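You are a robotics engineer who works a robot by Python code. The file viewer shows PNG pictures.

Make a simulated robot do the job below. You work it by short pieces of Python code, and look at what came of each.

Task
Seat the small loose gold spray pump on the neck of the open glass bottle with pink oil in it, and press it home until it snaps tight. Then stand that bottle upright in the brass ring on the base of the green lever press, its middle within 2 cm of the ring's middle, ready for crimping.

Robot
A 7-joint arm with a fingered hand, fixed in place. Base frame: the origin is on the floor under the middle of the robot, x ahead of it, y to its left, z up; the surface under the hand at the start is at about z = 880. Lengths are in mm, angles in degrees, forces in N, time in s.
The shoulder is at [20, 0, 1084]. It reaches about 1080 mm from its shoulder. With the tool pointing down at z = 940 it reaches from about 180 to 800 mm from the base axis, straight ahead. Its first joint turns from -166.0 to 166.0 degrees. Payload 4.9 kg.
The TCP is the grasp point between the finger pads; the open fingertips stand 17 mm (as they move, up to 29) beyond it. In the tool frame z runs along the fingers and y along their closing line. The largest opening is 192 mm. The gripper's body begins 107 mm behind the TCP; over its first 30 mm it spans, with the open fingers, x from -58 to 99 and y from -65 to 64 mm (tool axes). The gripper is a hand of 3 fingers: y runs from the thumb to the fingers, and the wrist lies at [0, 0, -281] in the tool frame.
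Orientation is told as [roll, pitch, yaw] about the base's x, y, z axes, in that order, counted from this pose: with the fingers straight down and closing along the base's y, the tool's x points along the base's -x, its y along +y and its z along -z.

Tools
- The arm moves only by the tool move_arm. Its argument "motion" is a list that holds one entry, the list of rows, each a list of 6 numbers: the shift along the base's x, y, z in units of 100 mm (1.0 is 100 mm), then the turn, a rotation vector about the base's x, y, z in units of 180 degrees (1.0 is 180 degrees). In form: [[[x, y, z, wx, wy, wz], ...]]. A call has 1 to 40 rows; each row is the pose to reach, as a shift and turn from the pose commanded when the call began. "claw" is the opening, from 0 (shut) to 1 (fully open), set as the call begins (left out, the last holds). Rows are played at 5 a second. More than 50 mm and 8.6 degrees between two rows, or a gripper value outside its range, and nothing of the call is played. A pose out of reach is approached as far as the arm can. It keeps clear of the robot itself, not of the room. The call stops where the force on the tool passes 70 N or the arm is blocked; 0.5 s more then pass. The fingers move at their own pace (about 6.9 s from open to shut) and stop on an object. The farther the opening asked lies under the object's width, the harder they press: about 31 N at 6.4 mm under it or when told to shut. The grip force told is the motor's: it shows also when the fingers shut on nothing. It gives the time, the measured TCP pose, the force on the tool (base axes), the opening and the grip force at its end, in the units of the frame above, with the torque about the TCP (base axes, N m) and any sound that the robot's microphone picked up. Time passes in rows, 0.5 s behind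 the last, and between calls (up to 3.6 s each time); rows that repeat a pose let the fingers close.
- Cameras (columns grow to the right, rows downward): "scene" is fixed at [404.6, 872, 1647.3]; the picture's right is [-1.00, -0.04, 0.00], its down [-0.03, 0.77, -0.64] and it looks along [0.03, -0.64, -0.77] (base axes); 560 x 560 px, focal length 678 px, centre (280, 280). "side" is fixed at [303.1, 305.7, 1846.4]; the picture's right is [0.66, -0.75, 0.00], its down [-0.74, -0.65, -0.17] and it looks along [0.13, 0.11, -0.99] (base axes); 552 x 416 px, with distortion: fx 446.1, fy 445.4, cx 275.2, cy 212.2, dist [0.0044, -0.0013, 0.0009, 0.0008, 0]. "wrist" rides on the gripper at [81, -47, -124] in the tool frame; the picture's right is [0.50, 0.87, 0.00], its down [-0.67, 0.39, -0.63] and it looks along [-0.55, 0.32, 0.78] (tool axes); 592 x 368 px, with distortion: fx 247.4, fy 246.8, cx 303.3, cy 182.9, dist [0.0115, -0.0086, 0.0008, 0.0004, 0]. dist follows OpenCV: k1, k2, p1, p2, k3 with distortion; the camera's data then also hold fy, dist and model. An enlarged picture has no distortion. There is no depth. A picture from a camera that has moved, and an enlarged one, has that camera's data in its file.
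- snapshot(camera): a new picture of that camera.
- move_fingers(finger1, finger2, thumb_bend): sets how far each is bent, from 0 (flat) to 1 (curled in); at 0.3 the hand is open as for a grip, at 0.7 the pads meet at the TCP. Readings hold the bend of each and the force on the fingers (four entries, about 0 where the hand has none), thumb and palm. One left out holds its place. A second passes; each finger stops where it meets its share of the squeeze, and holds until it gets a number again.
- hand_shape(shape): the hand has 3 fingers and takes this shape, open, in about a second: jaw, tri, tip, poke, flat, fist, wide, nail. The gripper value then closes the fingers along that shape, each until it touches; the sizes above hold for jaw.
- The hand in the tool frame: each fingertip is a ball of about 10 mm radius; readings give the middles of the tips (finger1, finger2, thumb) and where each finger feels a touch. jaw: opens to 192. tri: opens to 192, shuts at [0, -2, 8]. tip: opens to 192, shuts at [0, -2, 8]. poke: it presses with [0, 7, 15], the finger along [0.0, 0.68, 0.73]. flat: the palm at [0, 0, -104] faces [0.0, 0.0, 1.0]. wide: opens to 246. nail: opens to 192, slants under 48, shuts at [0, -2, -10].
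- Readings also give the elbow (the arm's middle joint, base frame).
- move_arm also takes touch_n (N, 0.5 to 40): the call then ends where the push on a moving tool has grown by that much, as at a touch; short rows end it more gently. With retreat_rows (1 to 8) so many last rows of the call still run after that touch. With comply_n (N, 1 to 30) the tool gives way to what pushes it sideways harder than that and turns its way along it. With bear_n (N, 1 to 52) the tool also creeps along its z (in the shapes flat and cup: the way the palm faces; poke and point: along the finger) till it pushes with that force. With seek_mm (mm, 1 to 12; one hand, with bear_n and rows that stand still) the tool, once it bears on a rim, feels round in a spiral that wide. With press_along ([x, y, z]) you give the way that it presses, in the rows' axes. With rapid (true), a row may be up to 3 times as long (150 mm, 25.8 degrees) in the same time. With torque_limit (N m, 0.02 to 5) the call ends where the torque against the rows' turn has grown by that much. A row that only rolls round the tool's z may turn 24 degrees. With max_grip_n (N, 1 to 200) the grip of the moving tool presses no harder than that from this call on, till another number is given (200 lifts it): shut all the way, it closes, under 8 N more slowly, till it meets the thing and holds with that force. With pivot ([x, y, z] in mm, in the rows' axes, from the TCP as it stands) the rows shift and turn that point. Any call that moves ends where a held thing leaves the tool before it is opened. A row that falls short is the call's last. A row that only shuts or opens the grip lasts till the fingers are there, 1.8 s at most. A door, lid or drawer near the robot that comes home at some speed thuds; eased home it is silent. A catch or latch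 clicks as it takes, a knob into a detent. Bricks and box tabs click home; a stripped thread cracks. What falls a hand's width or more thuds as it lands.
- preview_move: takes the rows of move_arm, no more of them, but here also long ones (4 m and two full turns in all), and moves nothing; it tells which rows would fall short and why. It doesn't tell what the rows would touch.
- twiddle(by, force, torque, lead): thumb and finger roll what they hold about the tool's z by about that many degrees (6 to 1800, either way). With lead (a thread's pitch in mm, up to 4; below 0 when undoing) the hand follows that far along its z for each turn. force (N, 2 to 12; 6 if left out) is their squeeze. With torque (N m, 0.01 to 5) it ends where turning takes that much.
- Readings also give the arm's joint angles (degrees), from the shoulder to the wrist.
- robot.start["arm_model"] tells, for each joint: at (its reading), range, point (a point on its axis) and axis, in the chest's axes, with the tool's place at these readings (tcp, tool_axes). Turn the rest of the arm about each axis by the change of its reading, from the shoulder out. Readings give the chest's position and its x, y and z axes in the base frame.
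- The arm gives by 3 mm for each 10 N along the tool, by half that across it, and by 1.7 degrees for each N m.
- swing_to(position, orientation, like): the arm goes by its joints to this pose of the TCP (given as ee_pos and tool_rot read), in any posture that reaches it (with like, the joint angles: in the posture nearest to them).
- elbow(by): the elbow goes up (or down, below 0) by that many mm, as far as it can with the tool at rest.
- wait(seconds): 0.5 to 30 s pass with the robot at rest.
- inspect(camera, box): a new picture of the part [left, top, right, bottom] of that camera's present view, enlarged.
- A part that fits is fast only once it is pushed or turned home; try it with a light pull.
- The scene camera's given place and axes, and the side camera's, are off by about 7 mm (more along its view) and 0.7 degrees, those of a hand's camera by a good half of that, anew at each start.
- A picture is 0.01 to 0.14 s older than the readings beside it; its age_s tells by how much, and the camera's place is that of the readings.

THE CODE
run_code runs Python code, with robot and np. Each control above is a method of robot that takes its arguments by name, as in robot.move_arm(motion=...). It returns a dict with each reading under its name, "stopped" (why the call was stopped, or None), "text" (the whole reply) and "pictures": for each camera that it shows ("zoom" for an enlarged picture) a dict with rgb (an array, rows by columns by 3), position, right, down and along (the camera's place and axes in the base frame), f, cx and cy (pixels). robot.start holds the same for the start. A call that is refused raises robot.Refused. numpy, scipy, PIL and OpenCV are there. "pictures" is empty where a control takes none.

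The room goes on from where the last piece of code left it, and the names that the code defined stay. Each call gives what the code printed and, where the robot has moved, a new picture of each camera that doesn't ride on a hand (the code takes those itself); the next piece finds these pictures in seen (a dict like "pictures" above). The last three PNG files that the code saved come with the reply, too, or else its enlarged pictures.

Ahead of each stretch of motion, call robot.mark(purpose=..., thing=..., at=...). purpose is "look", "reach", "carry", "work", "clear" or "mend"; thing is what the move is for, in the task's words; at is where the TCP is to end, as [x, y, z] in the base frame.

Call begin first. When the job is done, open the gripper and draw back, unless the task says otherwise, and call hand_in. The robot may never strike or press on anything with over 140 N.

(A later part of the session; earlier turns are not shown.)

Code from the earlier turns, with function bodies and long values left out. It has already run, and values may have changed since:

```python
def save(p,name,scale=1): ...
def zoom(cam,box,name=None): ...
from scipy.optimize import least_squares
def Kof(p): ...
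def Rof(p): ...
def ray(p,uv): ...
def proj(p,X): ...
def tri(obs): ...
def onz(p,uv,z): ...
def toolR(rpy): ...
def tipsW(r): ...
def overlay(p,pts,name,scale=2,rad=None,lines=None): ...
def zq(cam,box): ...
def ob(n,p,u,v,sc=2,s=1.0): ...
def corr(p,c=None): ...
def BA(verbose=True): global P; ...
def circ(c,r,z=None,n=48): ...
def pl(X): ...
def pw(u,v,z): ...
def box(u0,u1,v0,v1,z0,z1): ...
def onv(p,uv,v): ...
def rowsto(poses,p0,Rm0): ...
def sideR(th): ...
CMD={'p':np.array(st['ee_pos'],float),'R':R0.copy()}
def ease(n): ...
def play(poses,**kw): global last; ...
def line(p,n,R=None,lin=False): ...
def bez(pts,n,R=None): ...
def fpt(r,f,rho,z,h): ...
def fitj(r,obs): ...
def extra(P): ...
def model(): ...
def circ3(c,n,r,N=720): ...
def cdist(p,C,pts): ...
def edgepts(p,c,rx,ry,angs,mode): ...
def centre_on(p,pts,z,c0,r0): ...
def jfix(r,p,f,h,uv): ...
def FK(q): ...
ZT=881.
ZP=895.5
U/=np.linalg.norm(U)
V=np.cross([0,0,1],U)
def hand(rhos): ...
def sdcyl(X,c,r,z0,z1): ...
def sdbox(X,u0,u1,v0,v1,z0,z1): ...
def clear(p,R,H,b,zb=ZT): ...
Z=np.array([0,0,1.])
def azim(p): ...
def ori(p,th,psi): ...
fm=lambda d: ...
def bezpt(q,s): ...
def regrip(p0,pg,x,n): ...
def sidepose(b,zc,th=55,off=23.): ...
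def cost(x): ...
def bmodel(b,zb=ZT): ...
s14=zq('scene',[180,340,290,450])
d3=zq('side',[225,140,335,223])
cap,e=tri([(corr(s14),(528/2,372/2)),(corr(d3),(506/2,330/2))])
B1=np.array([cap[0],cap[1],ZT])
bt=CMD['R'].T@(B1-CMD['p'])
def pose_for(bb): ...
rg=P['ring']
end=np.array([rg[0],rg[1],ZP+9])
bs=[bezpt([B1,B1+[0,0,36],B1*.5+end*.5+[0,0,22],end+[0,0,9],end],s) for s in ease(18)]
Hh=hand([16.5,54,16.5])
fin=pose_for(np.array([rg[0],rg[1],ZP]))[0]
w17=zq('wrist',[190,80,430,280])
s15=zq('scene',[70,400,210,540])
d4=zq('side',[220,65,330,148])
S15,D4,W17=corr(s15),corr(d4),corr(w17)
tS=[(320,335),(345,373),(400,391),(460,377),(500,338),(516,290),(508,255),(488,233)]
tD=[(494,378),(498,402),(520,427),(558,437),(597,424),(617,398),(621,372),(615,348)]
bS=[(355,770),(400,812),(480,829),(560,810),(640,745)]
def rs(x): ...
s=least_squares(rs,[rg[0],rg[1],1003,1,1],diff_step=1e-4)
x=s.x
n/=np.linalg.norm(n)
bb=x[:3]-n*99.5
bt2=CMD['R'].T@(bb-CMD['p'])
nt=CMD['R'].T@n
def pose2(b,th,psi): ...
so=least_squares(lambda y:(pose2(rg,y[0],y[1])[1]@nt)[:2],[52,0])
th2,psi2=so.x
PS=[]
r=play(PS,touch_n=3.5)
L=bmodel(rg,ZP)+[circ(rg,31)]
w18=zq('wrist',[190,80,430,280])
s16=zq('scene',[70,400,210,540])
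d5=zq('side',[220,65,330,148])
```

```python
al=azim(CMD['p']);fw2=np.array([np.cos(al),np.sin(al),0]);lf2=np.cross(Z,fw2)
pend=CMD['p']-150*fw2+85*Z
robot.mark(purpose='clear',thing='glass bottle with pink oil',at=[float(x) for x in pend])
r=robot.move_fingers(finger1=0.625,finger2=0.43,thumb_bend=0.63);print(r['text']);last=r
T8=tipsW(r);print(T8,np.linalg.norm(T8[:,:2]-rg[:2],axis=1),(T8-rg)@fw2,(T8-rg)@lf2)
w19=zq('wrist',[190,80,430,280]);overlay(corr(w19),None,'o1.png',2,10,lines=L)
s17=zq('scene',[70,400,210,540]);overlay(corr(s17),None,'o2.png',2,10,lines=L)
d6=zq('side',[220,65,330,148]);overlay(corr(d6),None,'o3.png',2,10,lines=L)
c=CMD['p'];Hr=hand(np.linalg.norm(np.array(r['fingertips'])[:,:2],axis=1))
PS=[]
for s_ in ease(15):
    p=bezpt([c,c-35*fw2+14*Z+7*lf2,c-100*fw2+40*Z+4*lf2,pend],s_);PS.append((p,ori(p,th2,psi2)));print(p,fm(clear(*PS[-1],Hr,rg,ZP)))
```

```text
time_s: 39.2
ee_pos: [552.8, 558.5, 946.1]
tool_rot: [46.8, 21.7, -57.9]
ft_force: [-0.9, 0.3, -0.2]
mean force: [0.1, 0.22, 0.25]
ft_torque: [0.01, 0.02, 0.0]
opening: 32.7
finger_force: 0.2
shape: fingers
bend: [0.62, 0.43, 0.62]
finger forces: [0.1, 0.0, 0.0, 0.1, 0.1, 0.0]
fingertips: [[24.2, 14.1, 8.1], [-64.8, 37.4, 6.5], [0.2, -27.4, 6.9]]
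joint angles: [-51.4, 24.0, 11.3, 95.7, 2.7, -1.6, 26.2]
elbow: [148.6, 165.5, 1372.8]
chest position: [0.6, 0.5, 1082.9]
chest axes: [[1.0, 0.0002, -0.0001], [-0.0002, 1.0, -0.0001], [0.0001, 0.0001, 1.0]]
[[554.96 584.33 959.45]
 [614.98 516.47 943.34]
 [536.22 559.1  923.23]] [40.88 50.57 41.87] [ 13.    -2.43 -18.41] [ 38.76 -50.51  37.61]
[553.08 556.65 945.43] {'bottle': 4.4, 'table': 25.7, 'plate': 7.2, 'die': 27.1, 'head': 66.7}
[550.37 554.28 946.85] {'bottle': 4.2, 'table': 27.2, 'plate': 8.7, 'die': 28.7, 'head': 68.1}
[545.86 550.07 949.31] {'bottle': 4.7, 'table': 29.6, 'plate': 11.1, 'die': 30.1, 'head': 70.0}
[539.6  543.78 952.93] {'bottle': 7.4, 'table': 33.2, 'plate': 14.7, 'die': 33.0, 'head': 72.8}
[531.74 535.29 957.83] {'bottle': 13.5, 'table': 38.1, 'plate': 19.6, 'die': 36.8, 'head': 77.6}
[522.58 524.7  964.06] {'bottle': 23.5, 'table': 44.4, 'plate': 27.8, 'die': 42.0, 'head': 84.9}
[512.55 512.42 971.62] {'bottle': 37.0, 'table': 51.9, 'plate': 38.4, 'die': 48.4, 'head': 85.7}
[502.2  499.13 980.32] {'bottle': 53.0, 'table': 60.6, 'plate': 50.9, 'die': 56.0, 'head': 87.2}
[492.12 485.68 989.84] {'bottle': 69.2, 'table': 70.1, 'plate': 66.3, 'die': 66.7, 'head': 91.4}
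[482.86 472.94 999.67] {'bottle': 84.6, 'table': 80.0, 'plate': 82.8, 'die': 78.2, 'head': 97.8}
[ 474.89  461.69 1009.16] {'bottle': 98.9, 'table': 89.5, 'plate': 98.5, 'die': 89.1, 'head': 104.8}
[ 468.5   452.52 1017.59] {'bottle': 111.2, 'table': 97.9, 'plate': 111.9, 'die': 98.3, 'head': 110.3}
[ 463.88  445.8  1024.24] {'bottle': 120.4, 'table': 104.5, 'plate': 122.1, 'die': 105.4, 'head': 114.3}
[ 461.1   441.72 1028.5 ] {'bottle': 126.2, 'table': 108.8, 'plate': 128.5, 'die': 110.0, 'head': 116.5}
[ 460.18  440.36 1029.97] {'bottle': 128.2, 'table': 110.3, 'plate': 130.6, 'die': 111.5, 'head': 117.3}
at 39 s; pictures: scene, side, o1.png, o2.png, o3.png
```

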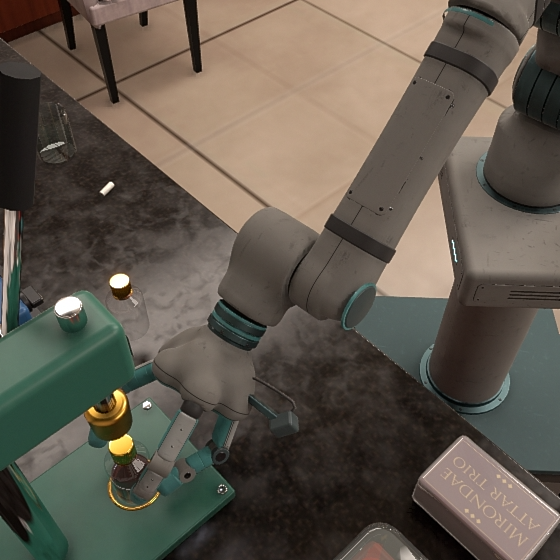

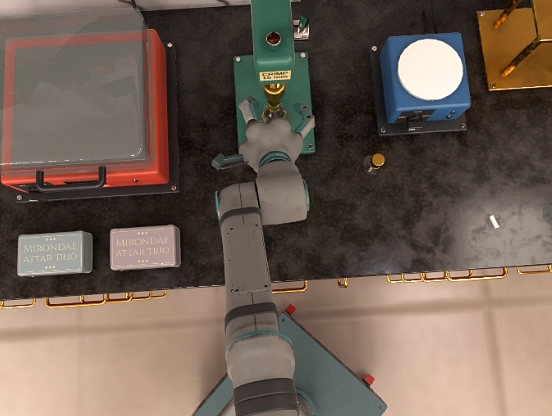

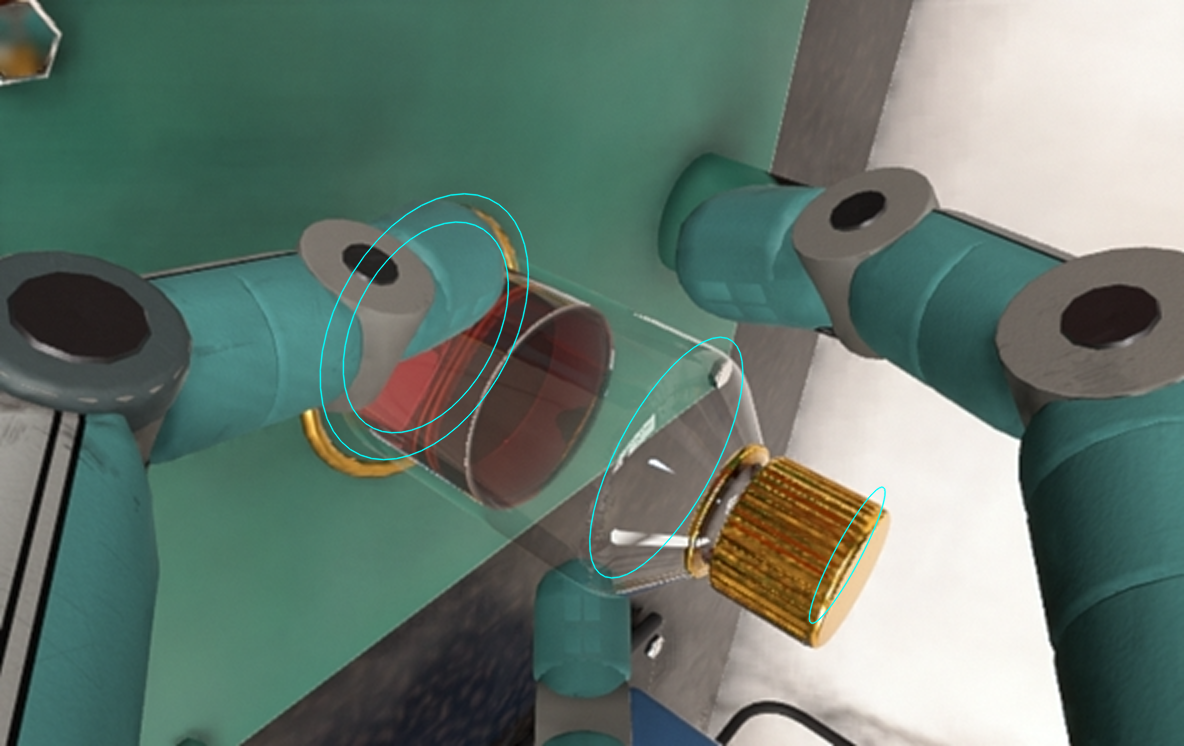

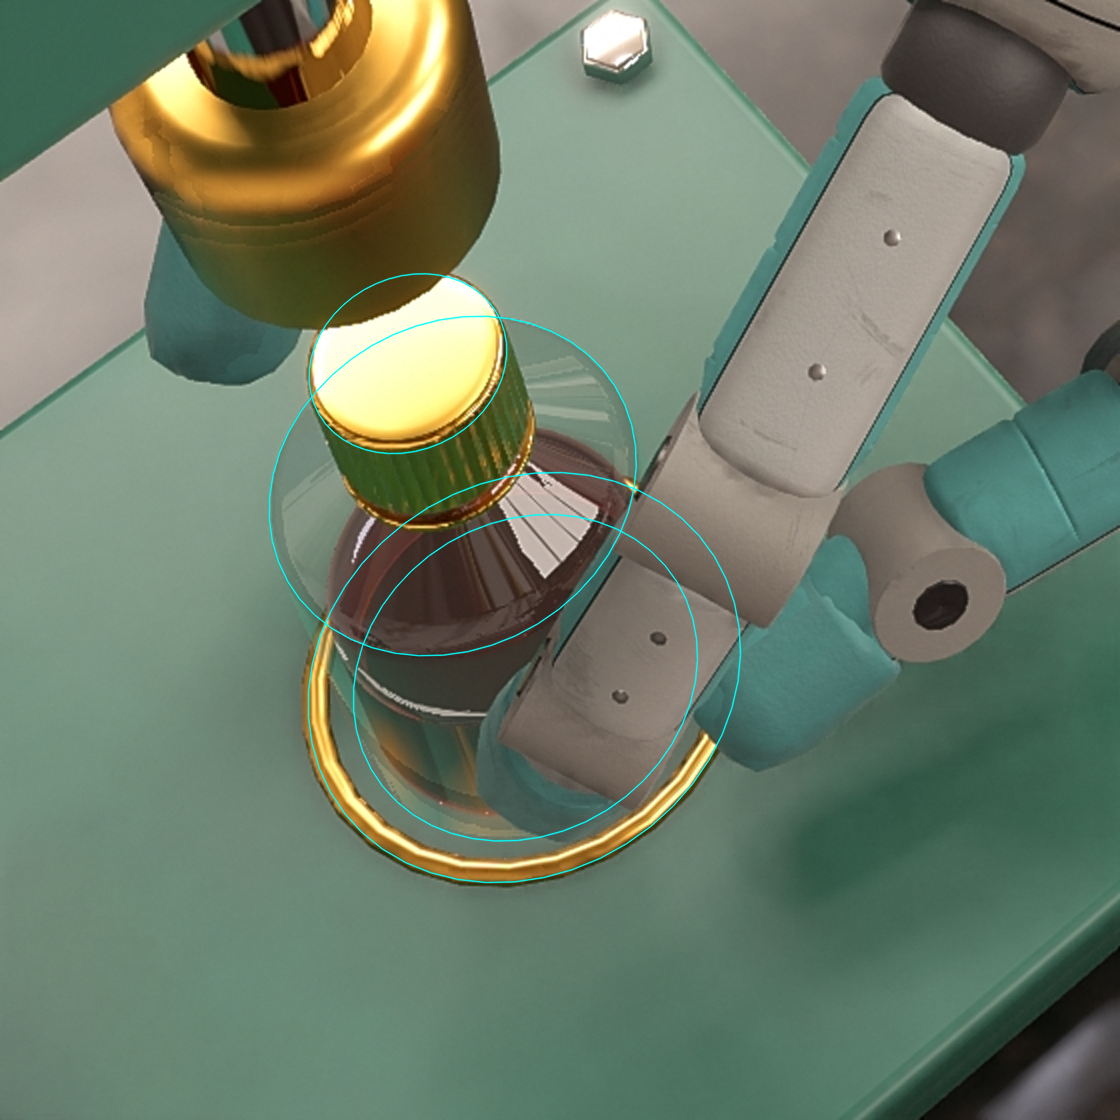

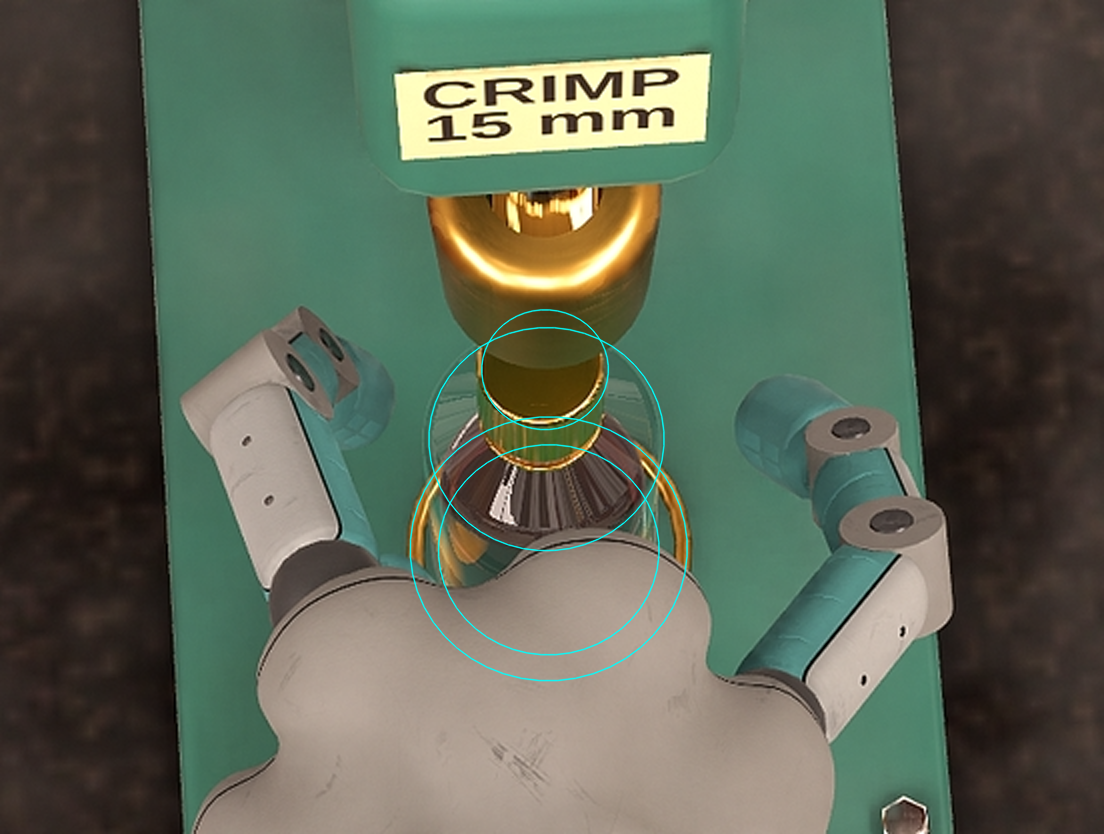

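```python
c=CMD['p'].copy();mid=c-75*fw2+40*Z+4*lf2;pend=c-170*fw2+110*Z
robot.mark(purpose='clear',thing='glass bottle with pink oil',at=[float(x) for x in pend])
PS=[]
for s_ in ease(9):
    p=bezpt([c,c-28*fw2+13*Z+6*lf2,mid],s_);PS.append((p,ori(p,th2+(55-th2)*s_,psi2*(1-s_))))
PS2=[(mid+(pend-mid)*s_,ori(mid+(pend-mid)*s_,55+5*s_,0)) for s_ in ease(14)]
print({k:min(fm(clear(p,R,Hr,rg,ZP))[k] for p,R in PS) for k in ['bottle','plate','die','head']})
cl=[fm(clear(p,R,hand([min(106,28+4*(i+1)),f2,min(106,28+4*(i+1))]),rg,ZP)) for i,(p,R) in enumerate(PS2) for f2 in (28,106)]
mins={k:min(d[k] for d in cl) for k in cl[0]};print(mins);assert min(mins.values())>15
r=play(PS)
if not r['stopped']: r=play(PS2,claw=0.7)
s18=zq('scene',[80,415,190,525]);save(s18,'o1.png',2)
d7=zq('side',[235,80,315,140]);save(d7,'o2.png',2)
w20=robot.snapshot(camera='wrist')['pictures']['wrist'];w20['cam']='wrist'
u=proj(corr(w20),rg+[0,0,50])[0]
w21=zq('wrist',[u[0]-80,u[1]-50,u[0]+80,u[1]+50]);save(w21,'o3.png',2)
```

```text
{'bottle': 4.3, 'plate': 7.5, 'die': 27.4, 'head': 67.1}
{'bottle': 48.2, 'table': 61.4, 'plate': 52.2, 'die': 53.4, 'head': 83.0}
time_s: 41.3
ee_pos: [504.0, 502.3, 983.9]
tool_rot: [50.6, 24.1, -56.5]
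ft_force: [0.5, 0.9, -0.9]
ft_torque: [-0.01, 0.0, 0.03]
opening: 33.2
finger_force: 0.0
shape: fingers
bend: [0.62, 0.43, 0.62]
finger forces: [0.1, 0.0, 0.0, 0.1, 0.1, 0.0]
fingertips: [[24.2, 14.1, 8.1], [-64.8, 37.4, 6.5], [0.2, -27.4, 6.9]]
joint angles: [-51.5, 8.9, 14.3, 111.4, -1.8, -9.3, 31.6]
elbow: [104.4, 105.6, 1412.0]
joints allow a turn about the tool's z of: [140.0, -200.0]
chest position: [0.5, 0.5, 1082.9]
chest axes: [[1.0, 0.0002, 0.0], [-0.0002, 1.0, -0.0001], [0.0, 0.0001, 1.0]]
time_s: 44.3
ee_pos: [447.5, 425.3, 1054.4]
tool_rot: [56.4, 25.8, -54.6]
ft_force: [-0.7, 0.2, 0.8]
ft_torque: [0.0, 0.04, -0.02]
opening: 132.6
finger_force: 0.1
shape: jaw
bend: [0.42, 0.42, 0.43]
finger forces: [0.1, 0.0, 0.0, 0.0, 0.0, 0.1]
fingertips: [[66.2, 39.5, 8.1], [-66.3, 38.6, 8.1], [0.2, -77.2, 8.6]]
joint angles: [-51.2, -11.6, 13.7, 128.9, -1.1, -11.1, 31.2]
elbow: [26.7, 7.4, 1440.9]
joints allow a turn about the tool's z of: [140.0, -200.0]
chest position: [0.5, 0.5, 1082.9]
chest axes: [[1.0, 0.0002, 0.0], [-0.0002, 1.0, -0.0001], [0.0, 0.0001, 1.0]]
at 44 s; pictures: scene, side, o1.png, o2.png, o3.png
```

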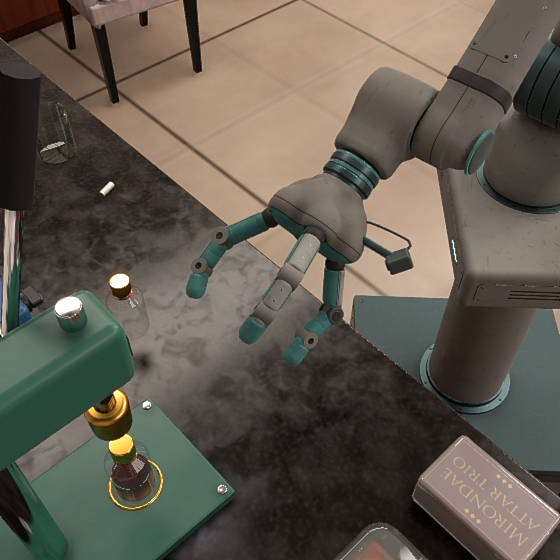

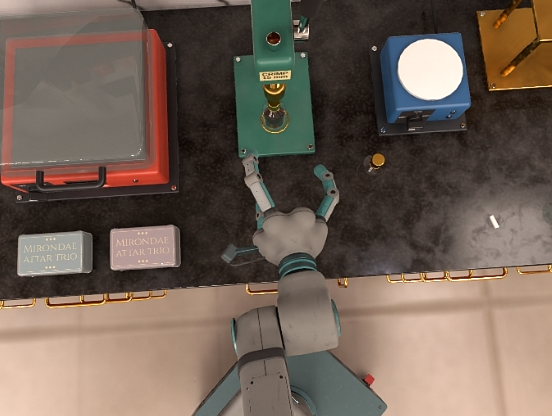

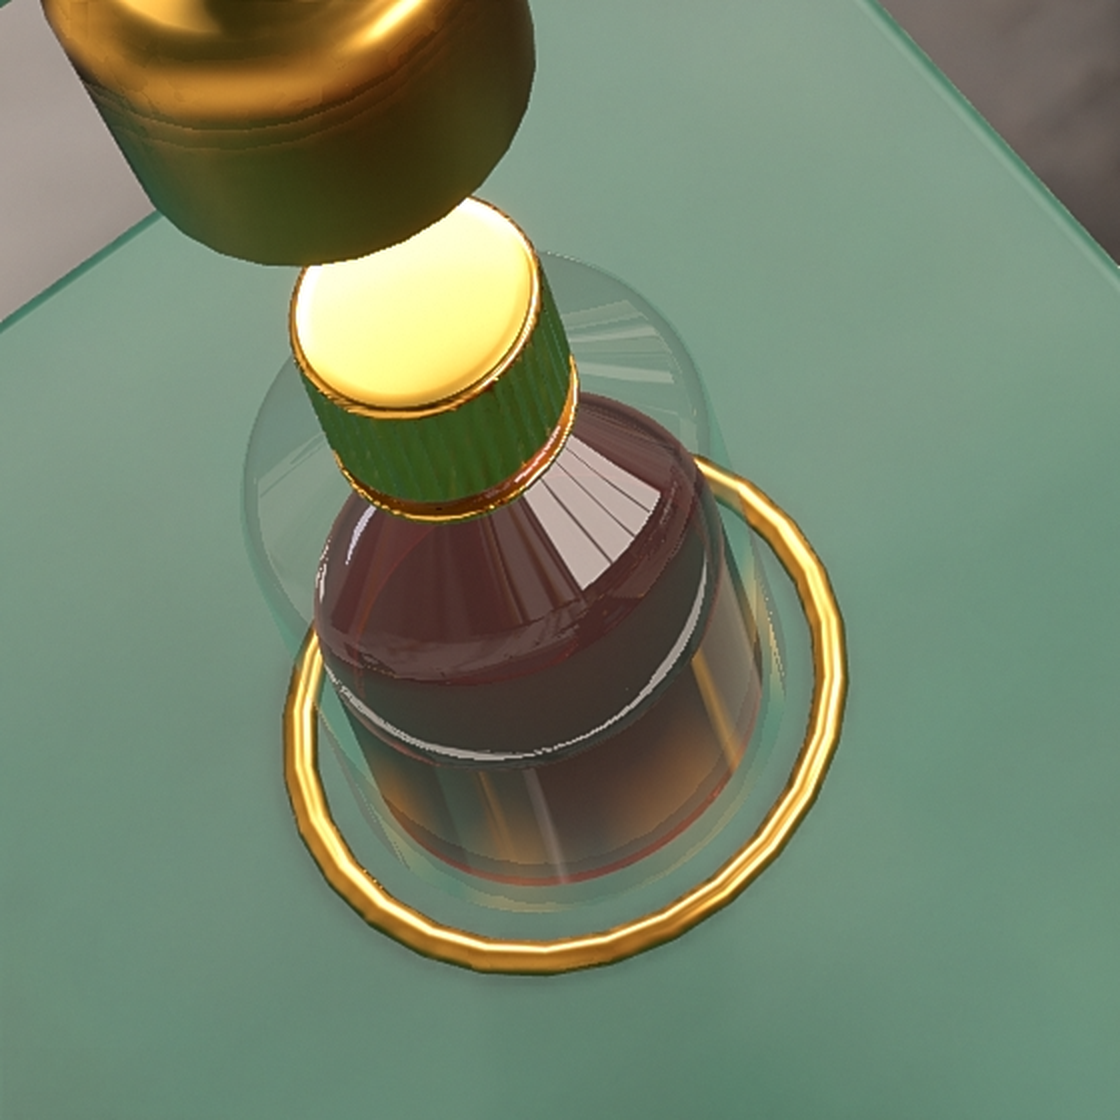

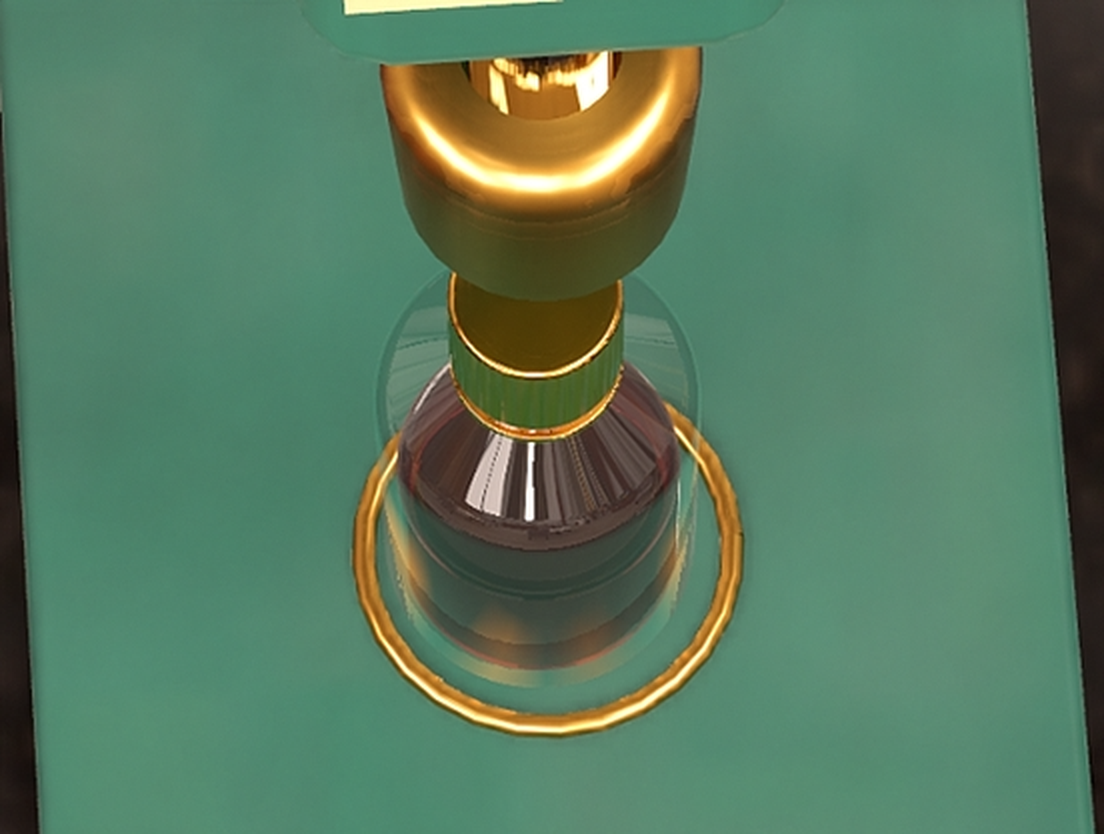

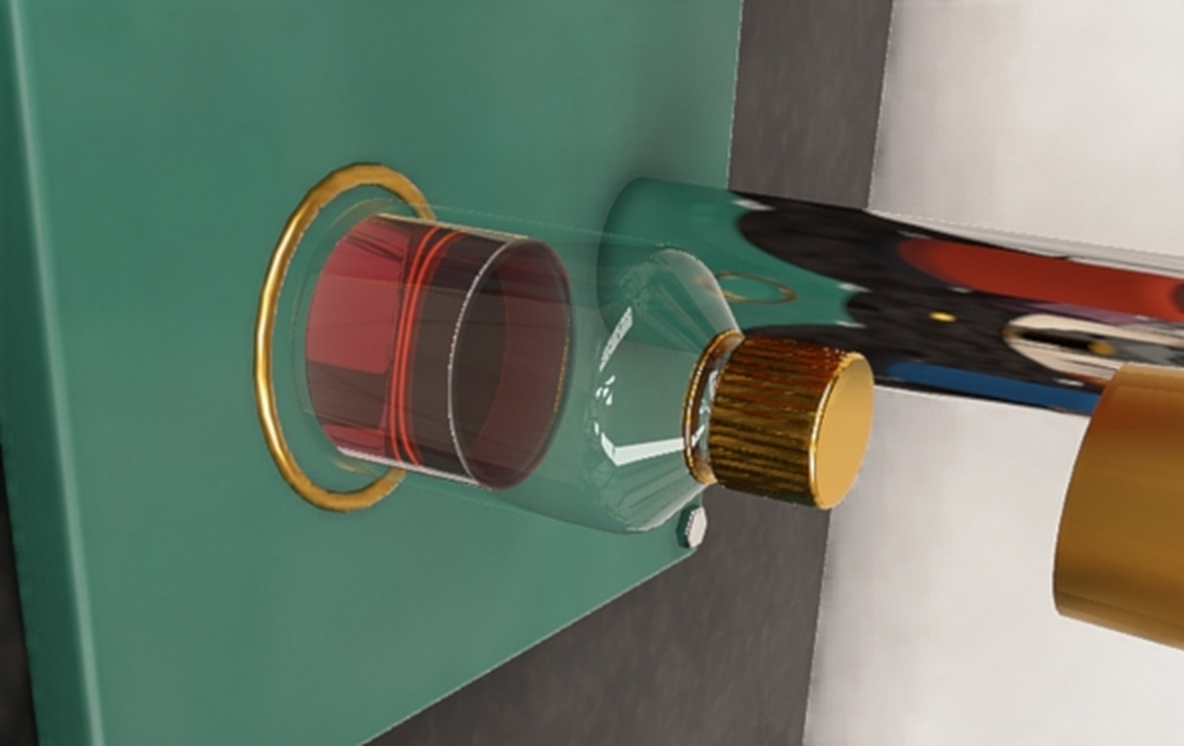

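```python
X,e=tri([(corr(s18),(416/2,303/2)),(corr(d7),(535.5/2,296/2)),(corr(w21),(842/2,430/2))])
print('pump top rel. ring',pl(X),e,'offset',np.linalg.norm((X-rg)[:2]),'height over plate',X[2]-ZP,'other bottle',P['cap2'][2]-ZT)
```

```text
pump top rel. ring [ -0.05   0.06 995.97] [0.32 0.99 1.27] offset 0.07993405905957258 height over plate 100.47361752532083 other bottle 100.79347296312551
at 44 s; pictures: none, as the robot has not moved
```

Request:
hand_in()

```text
Handed in.
```

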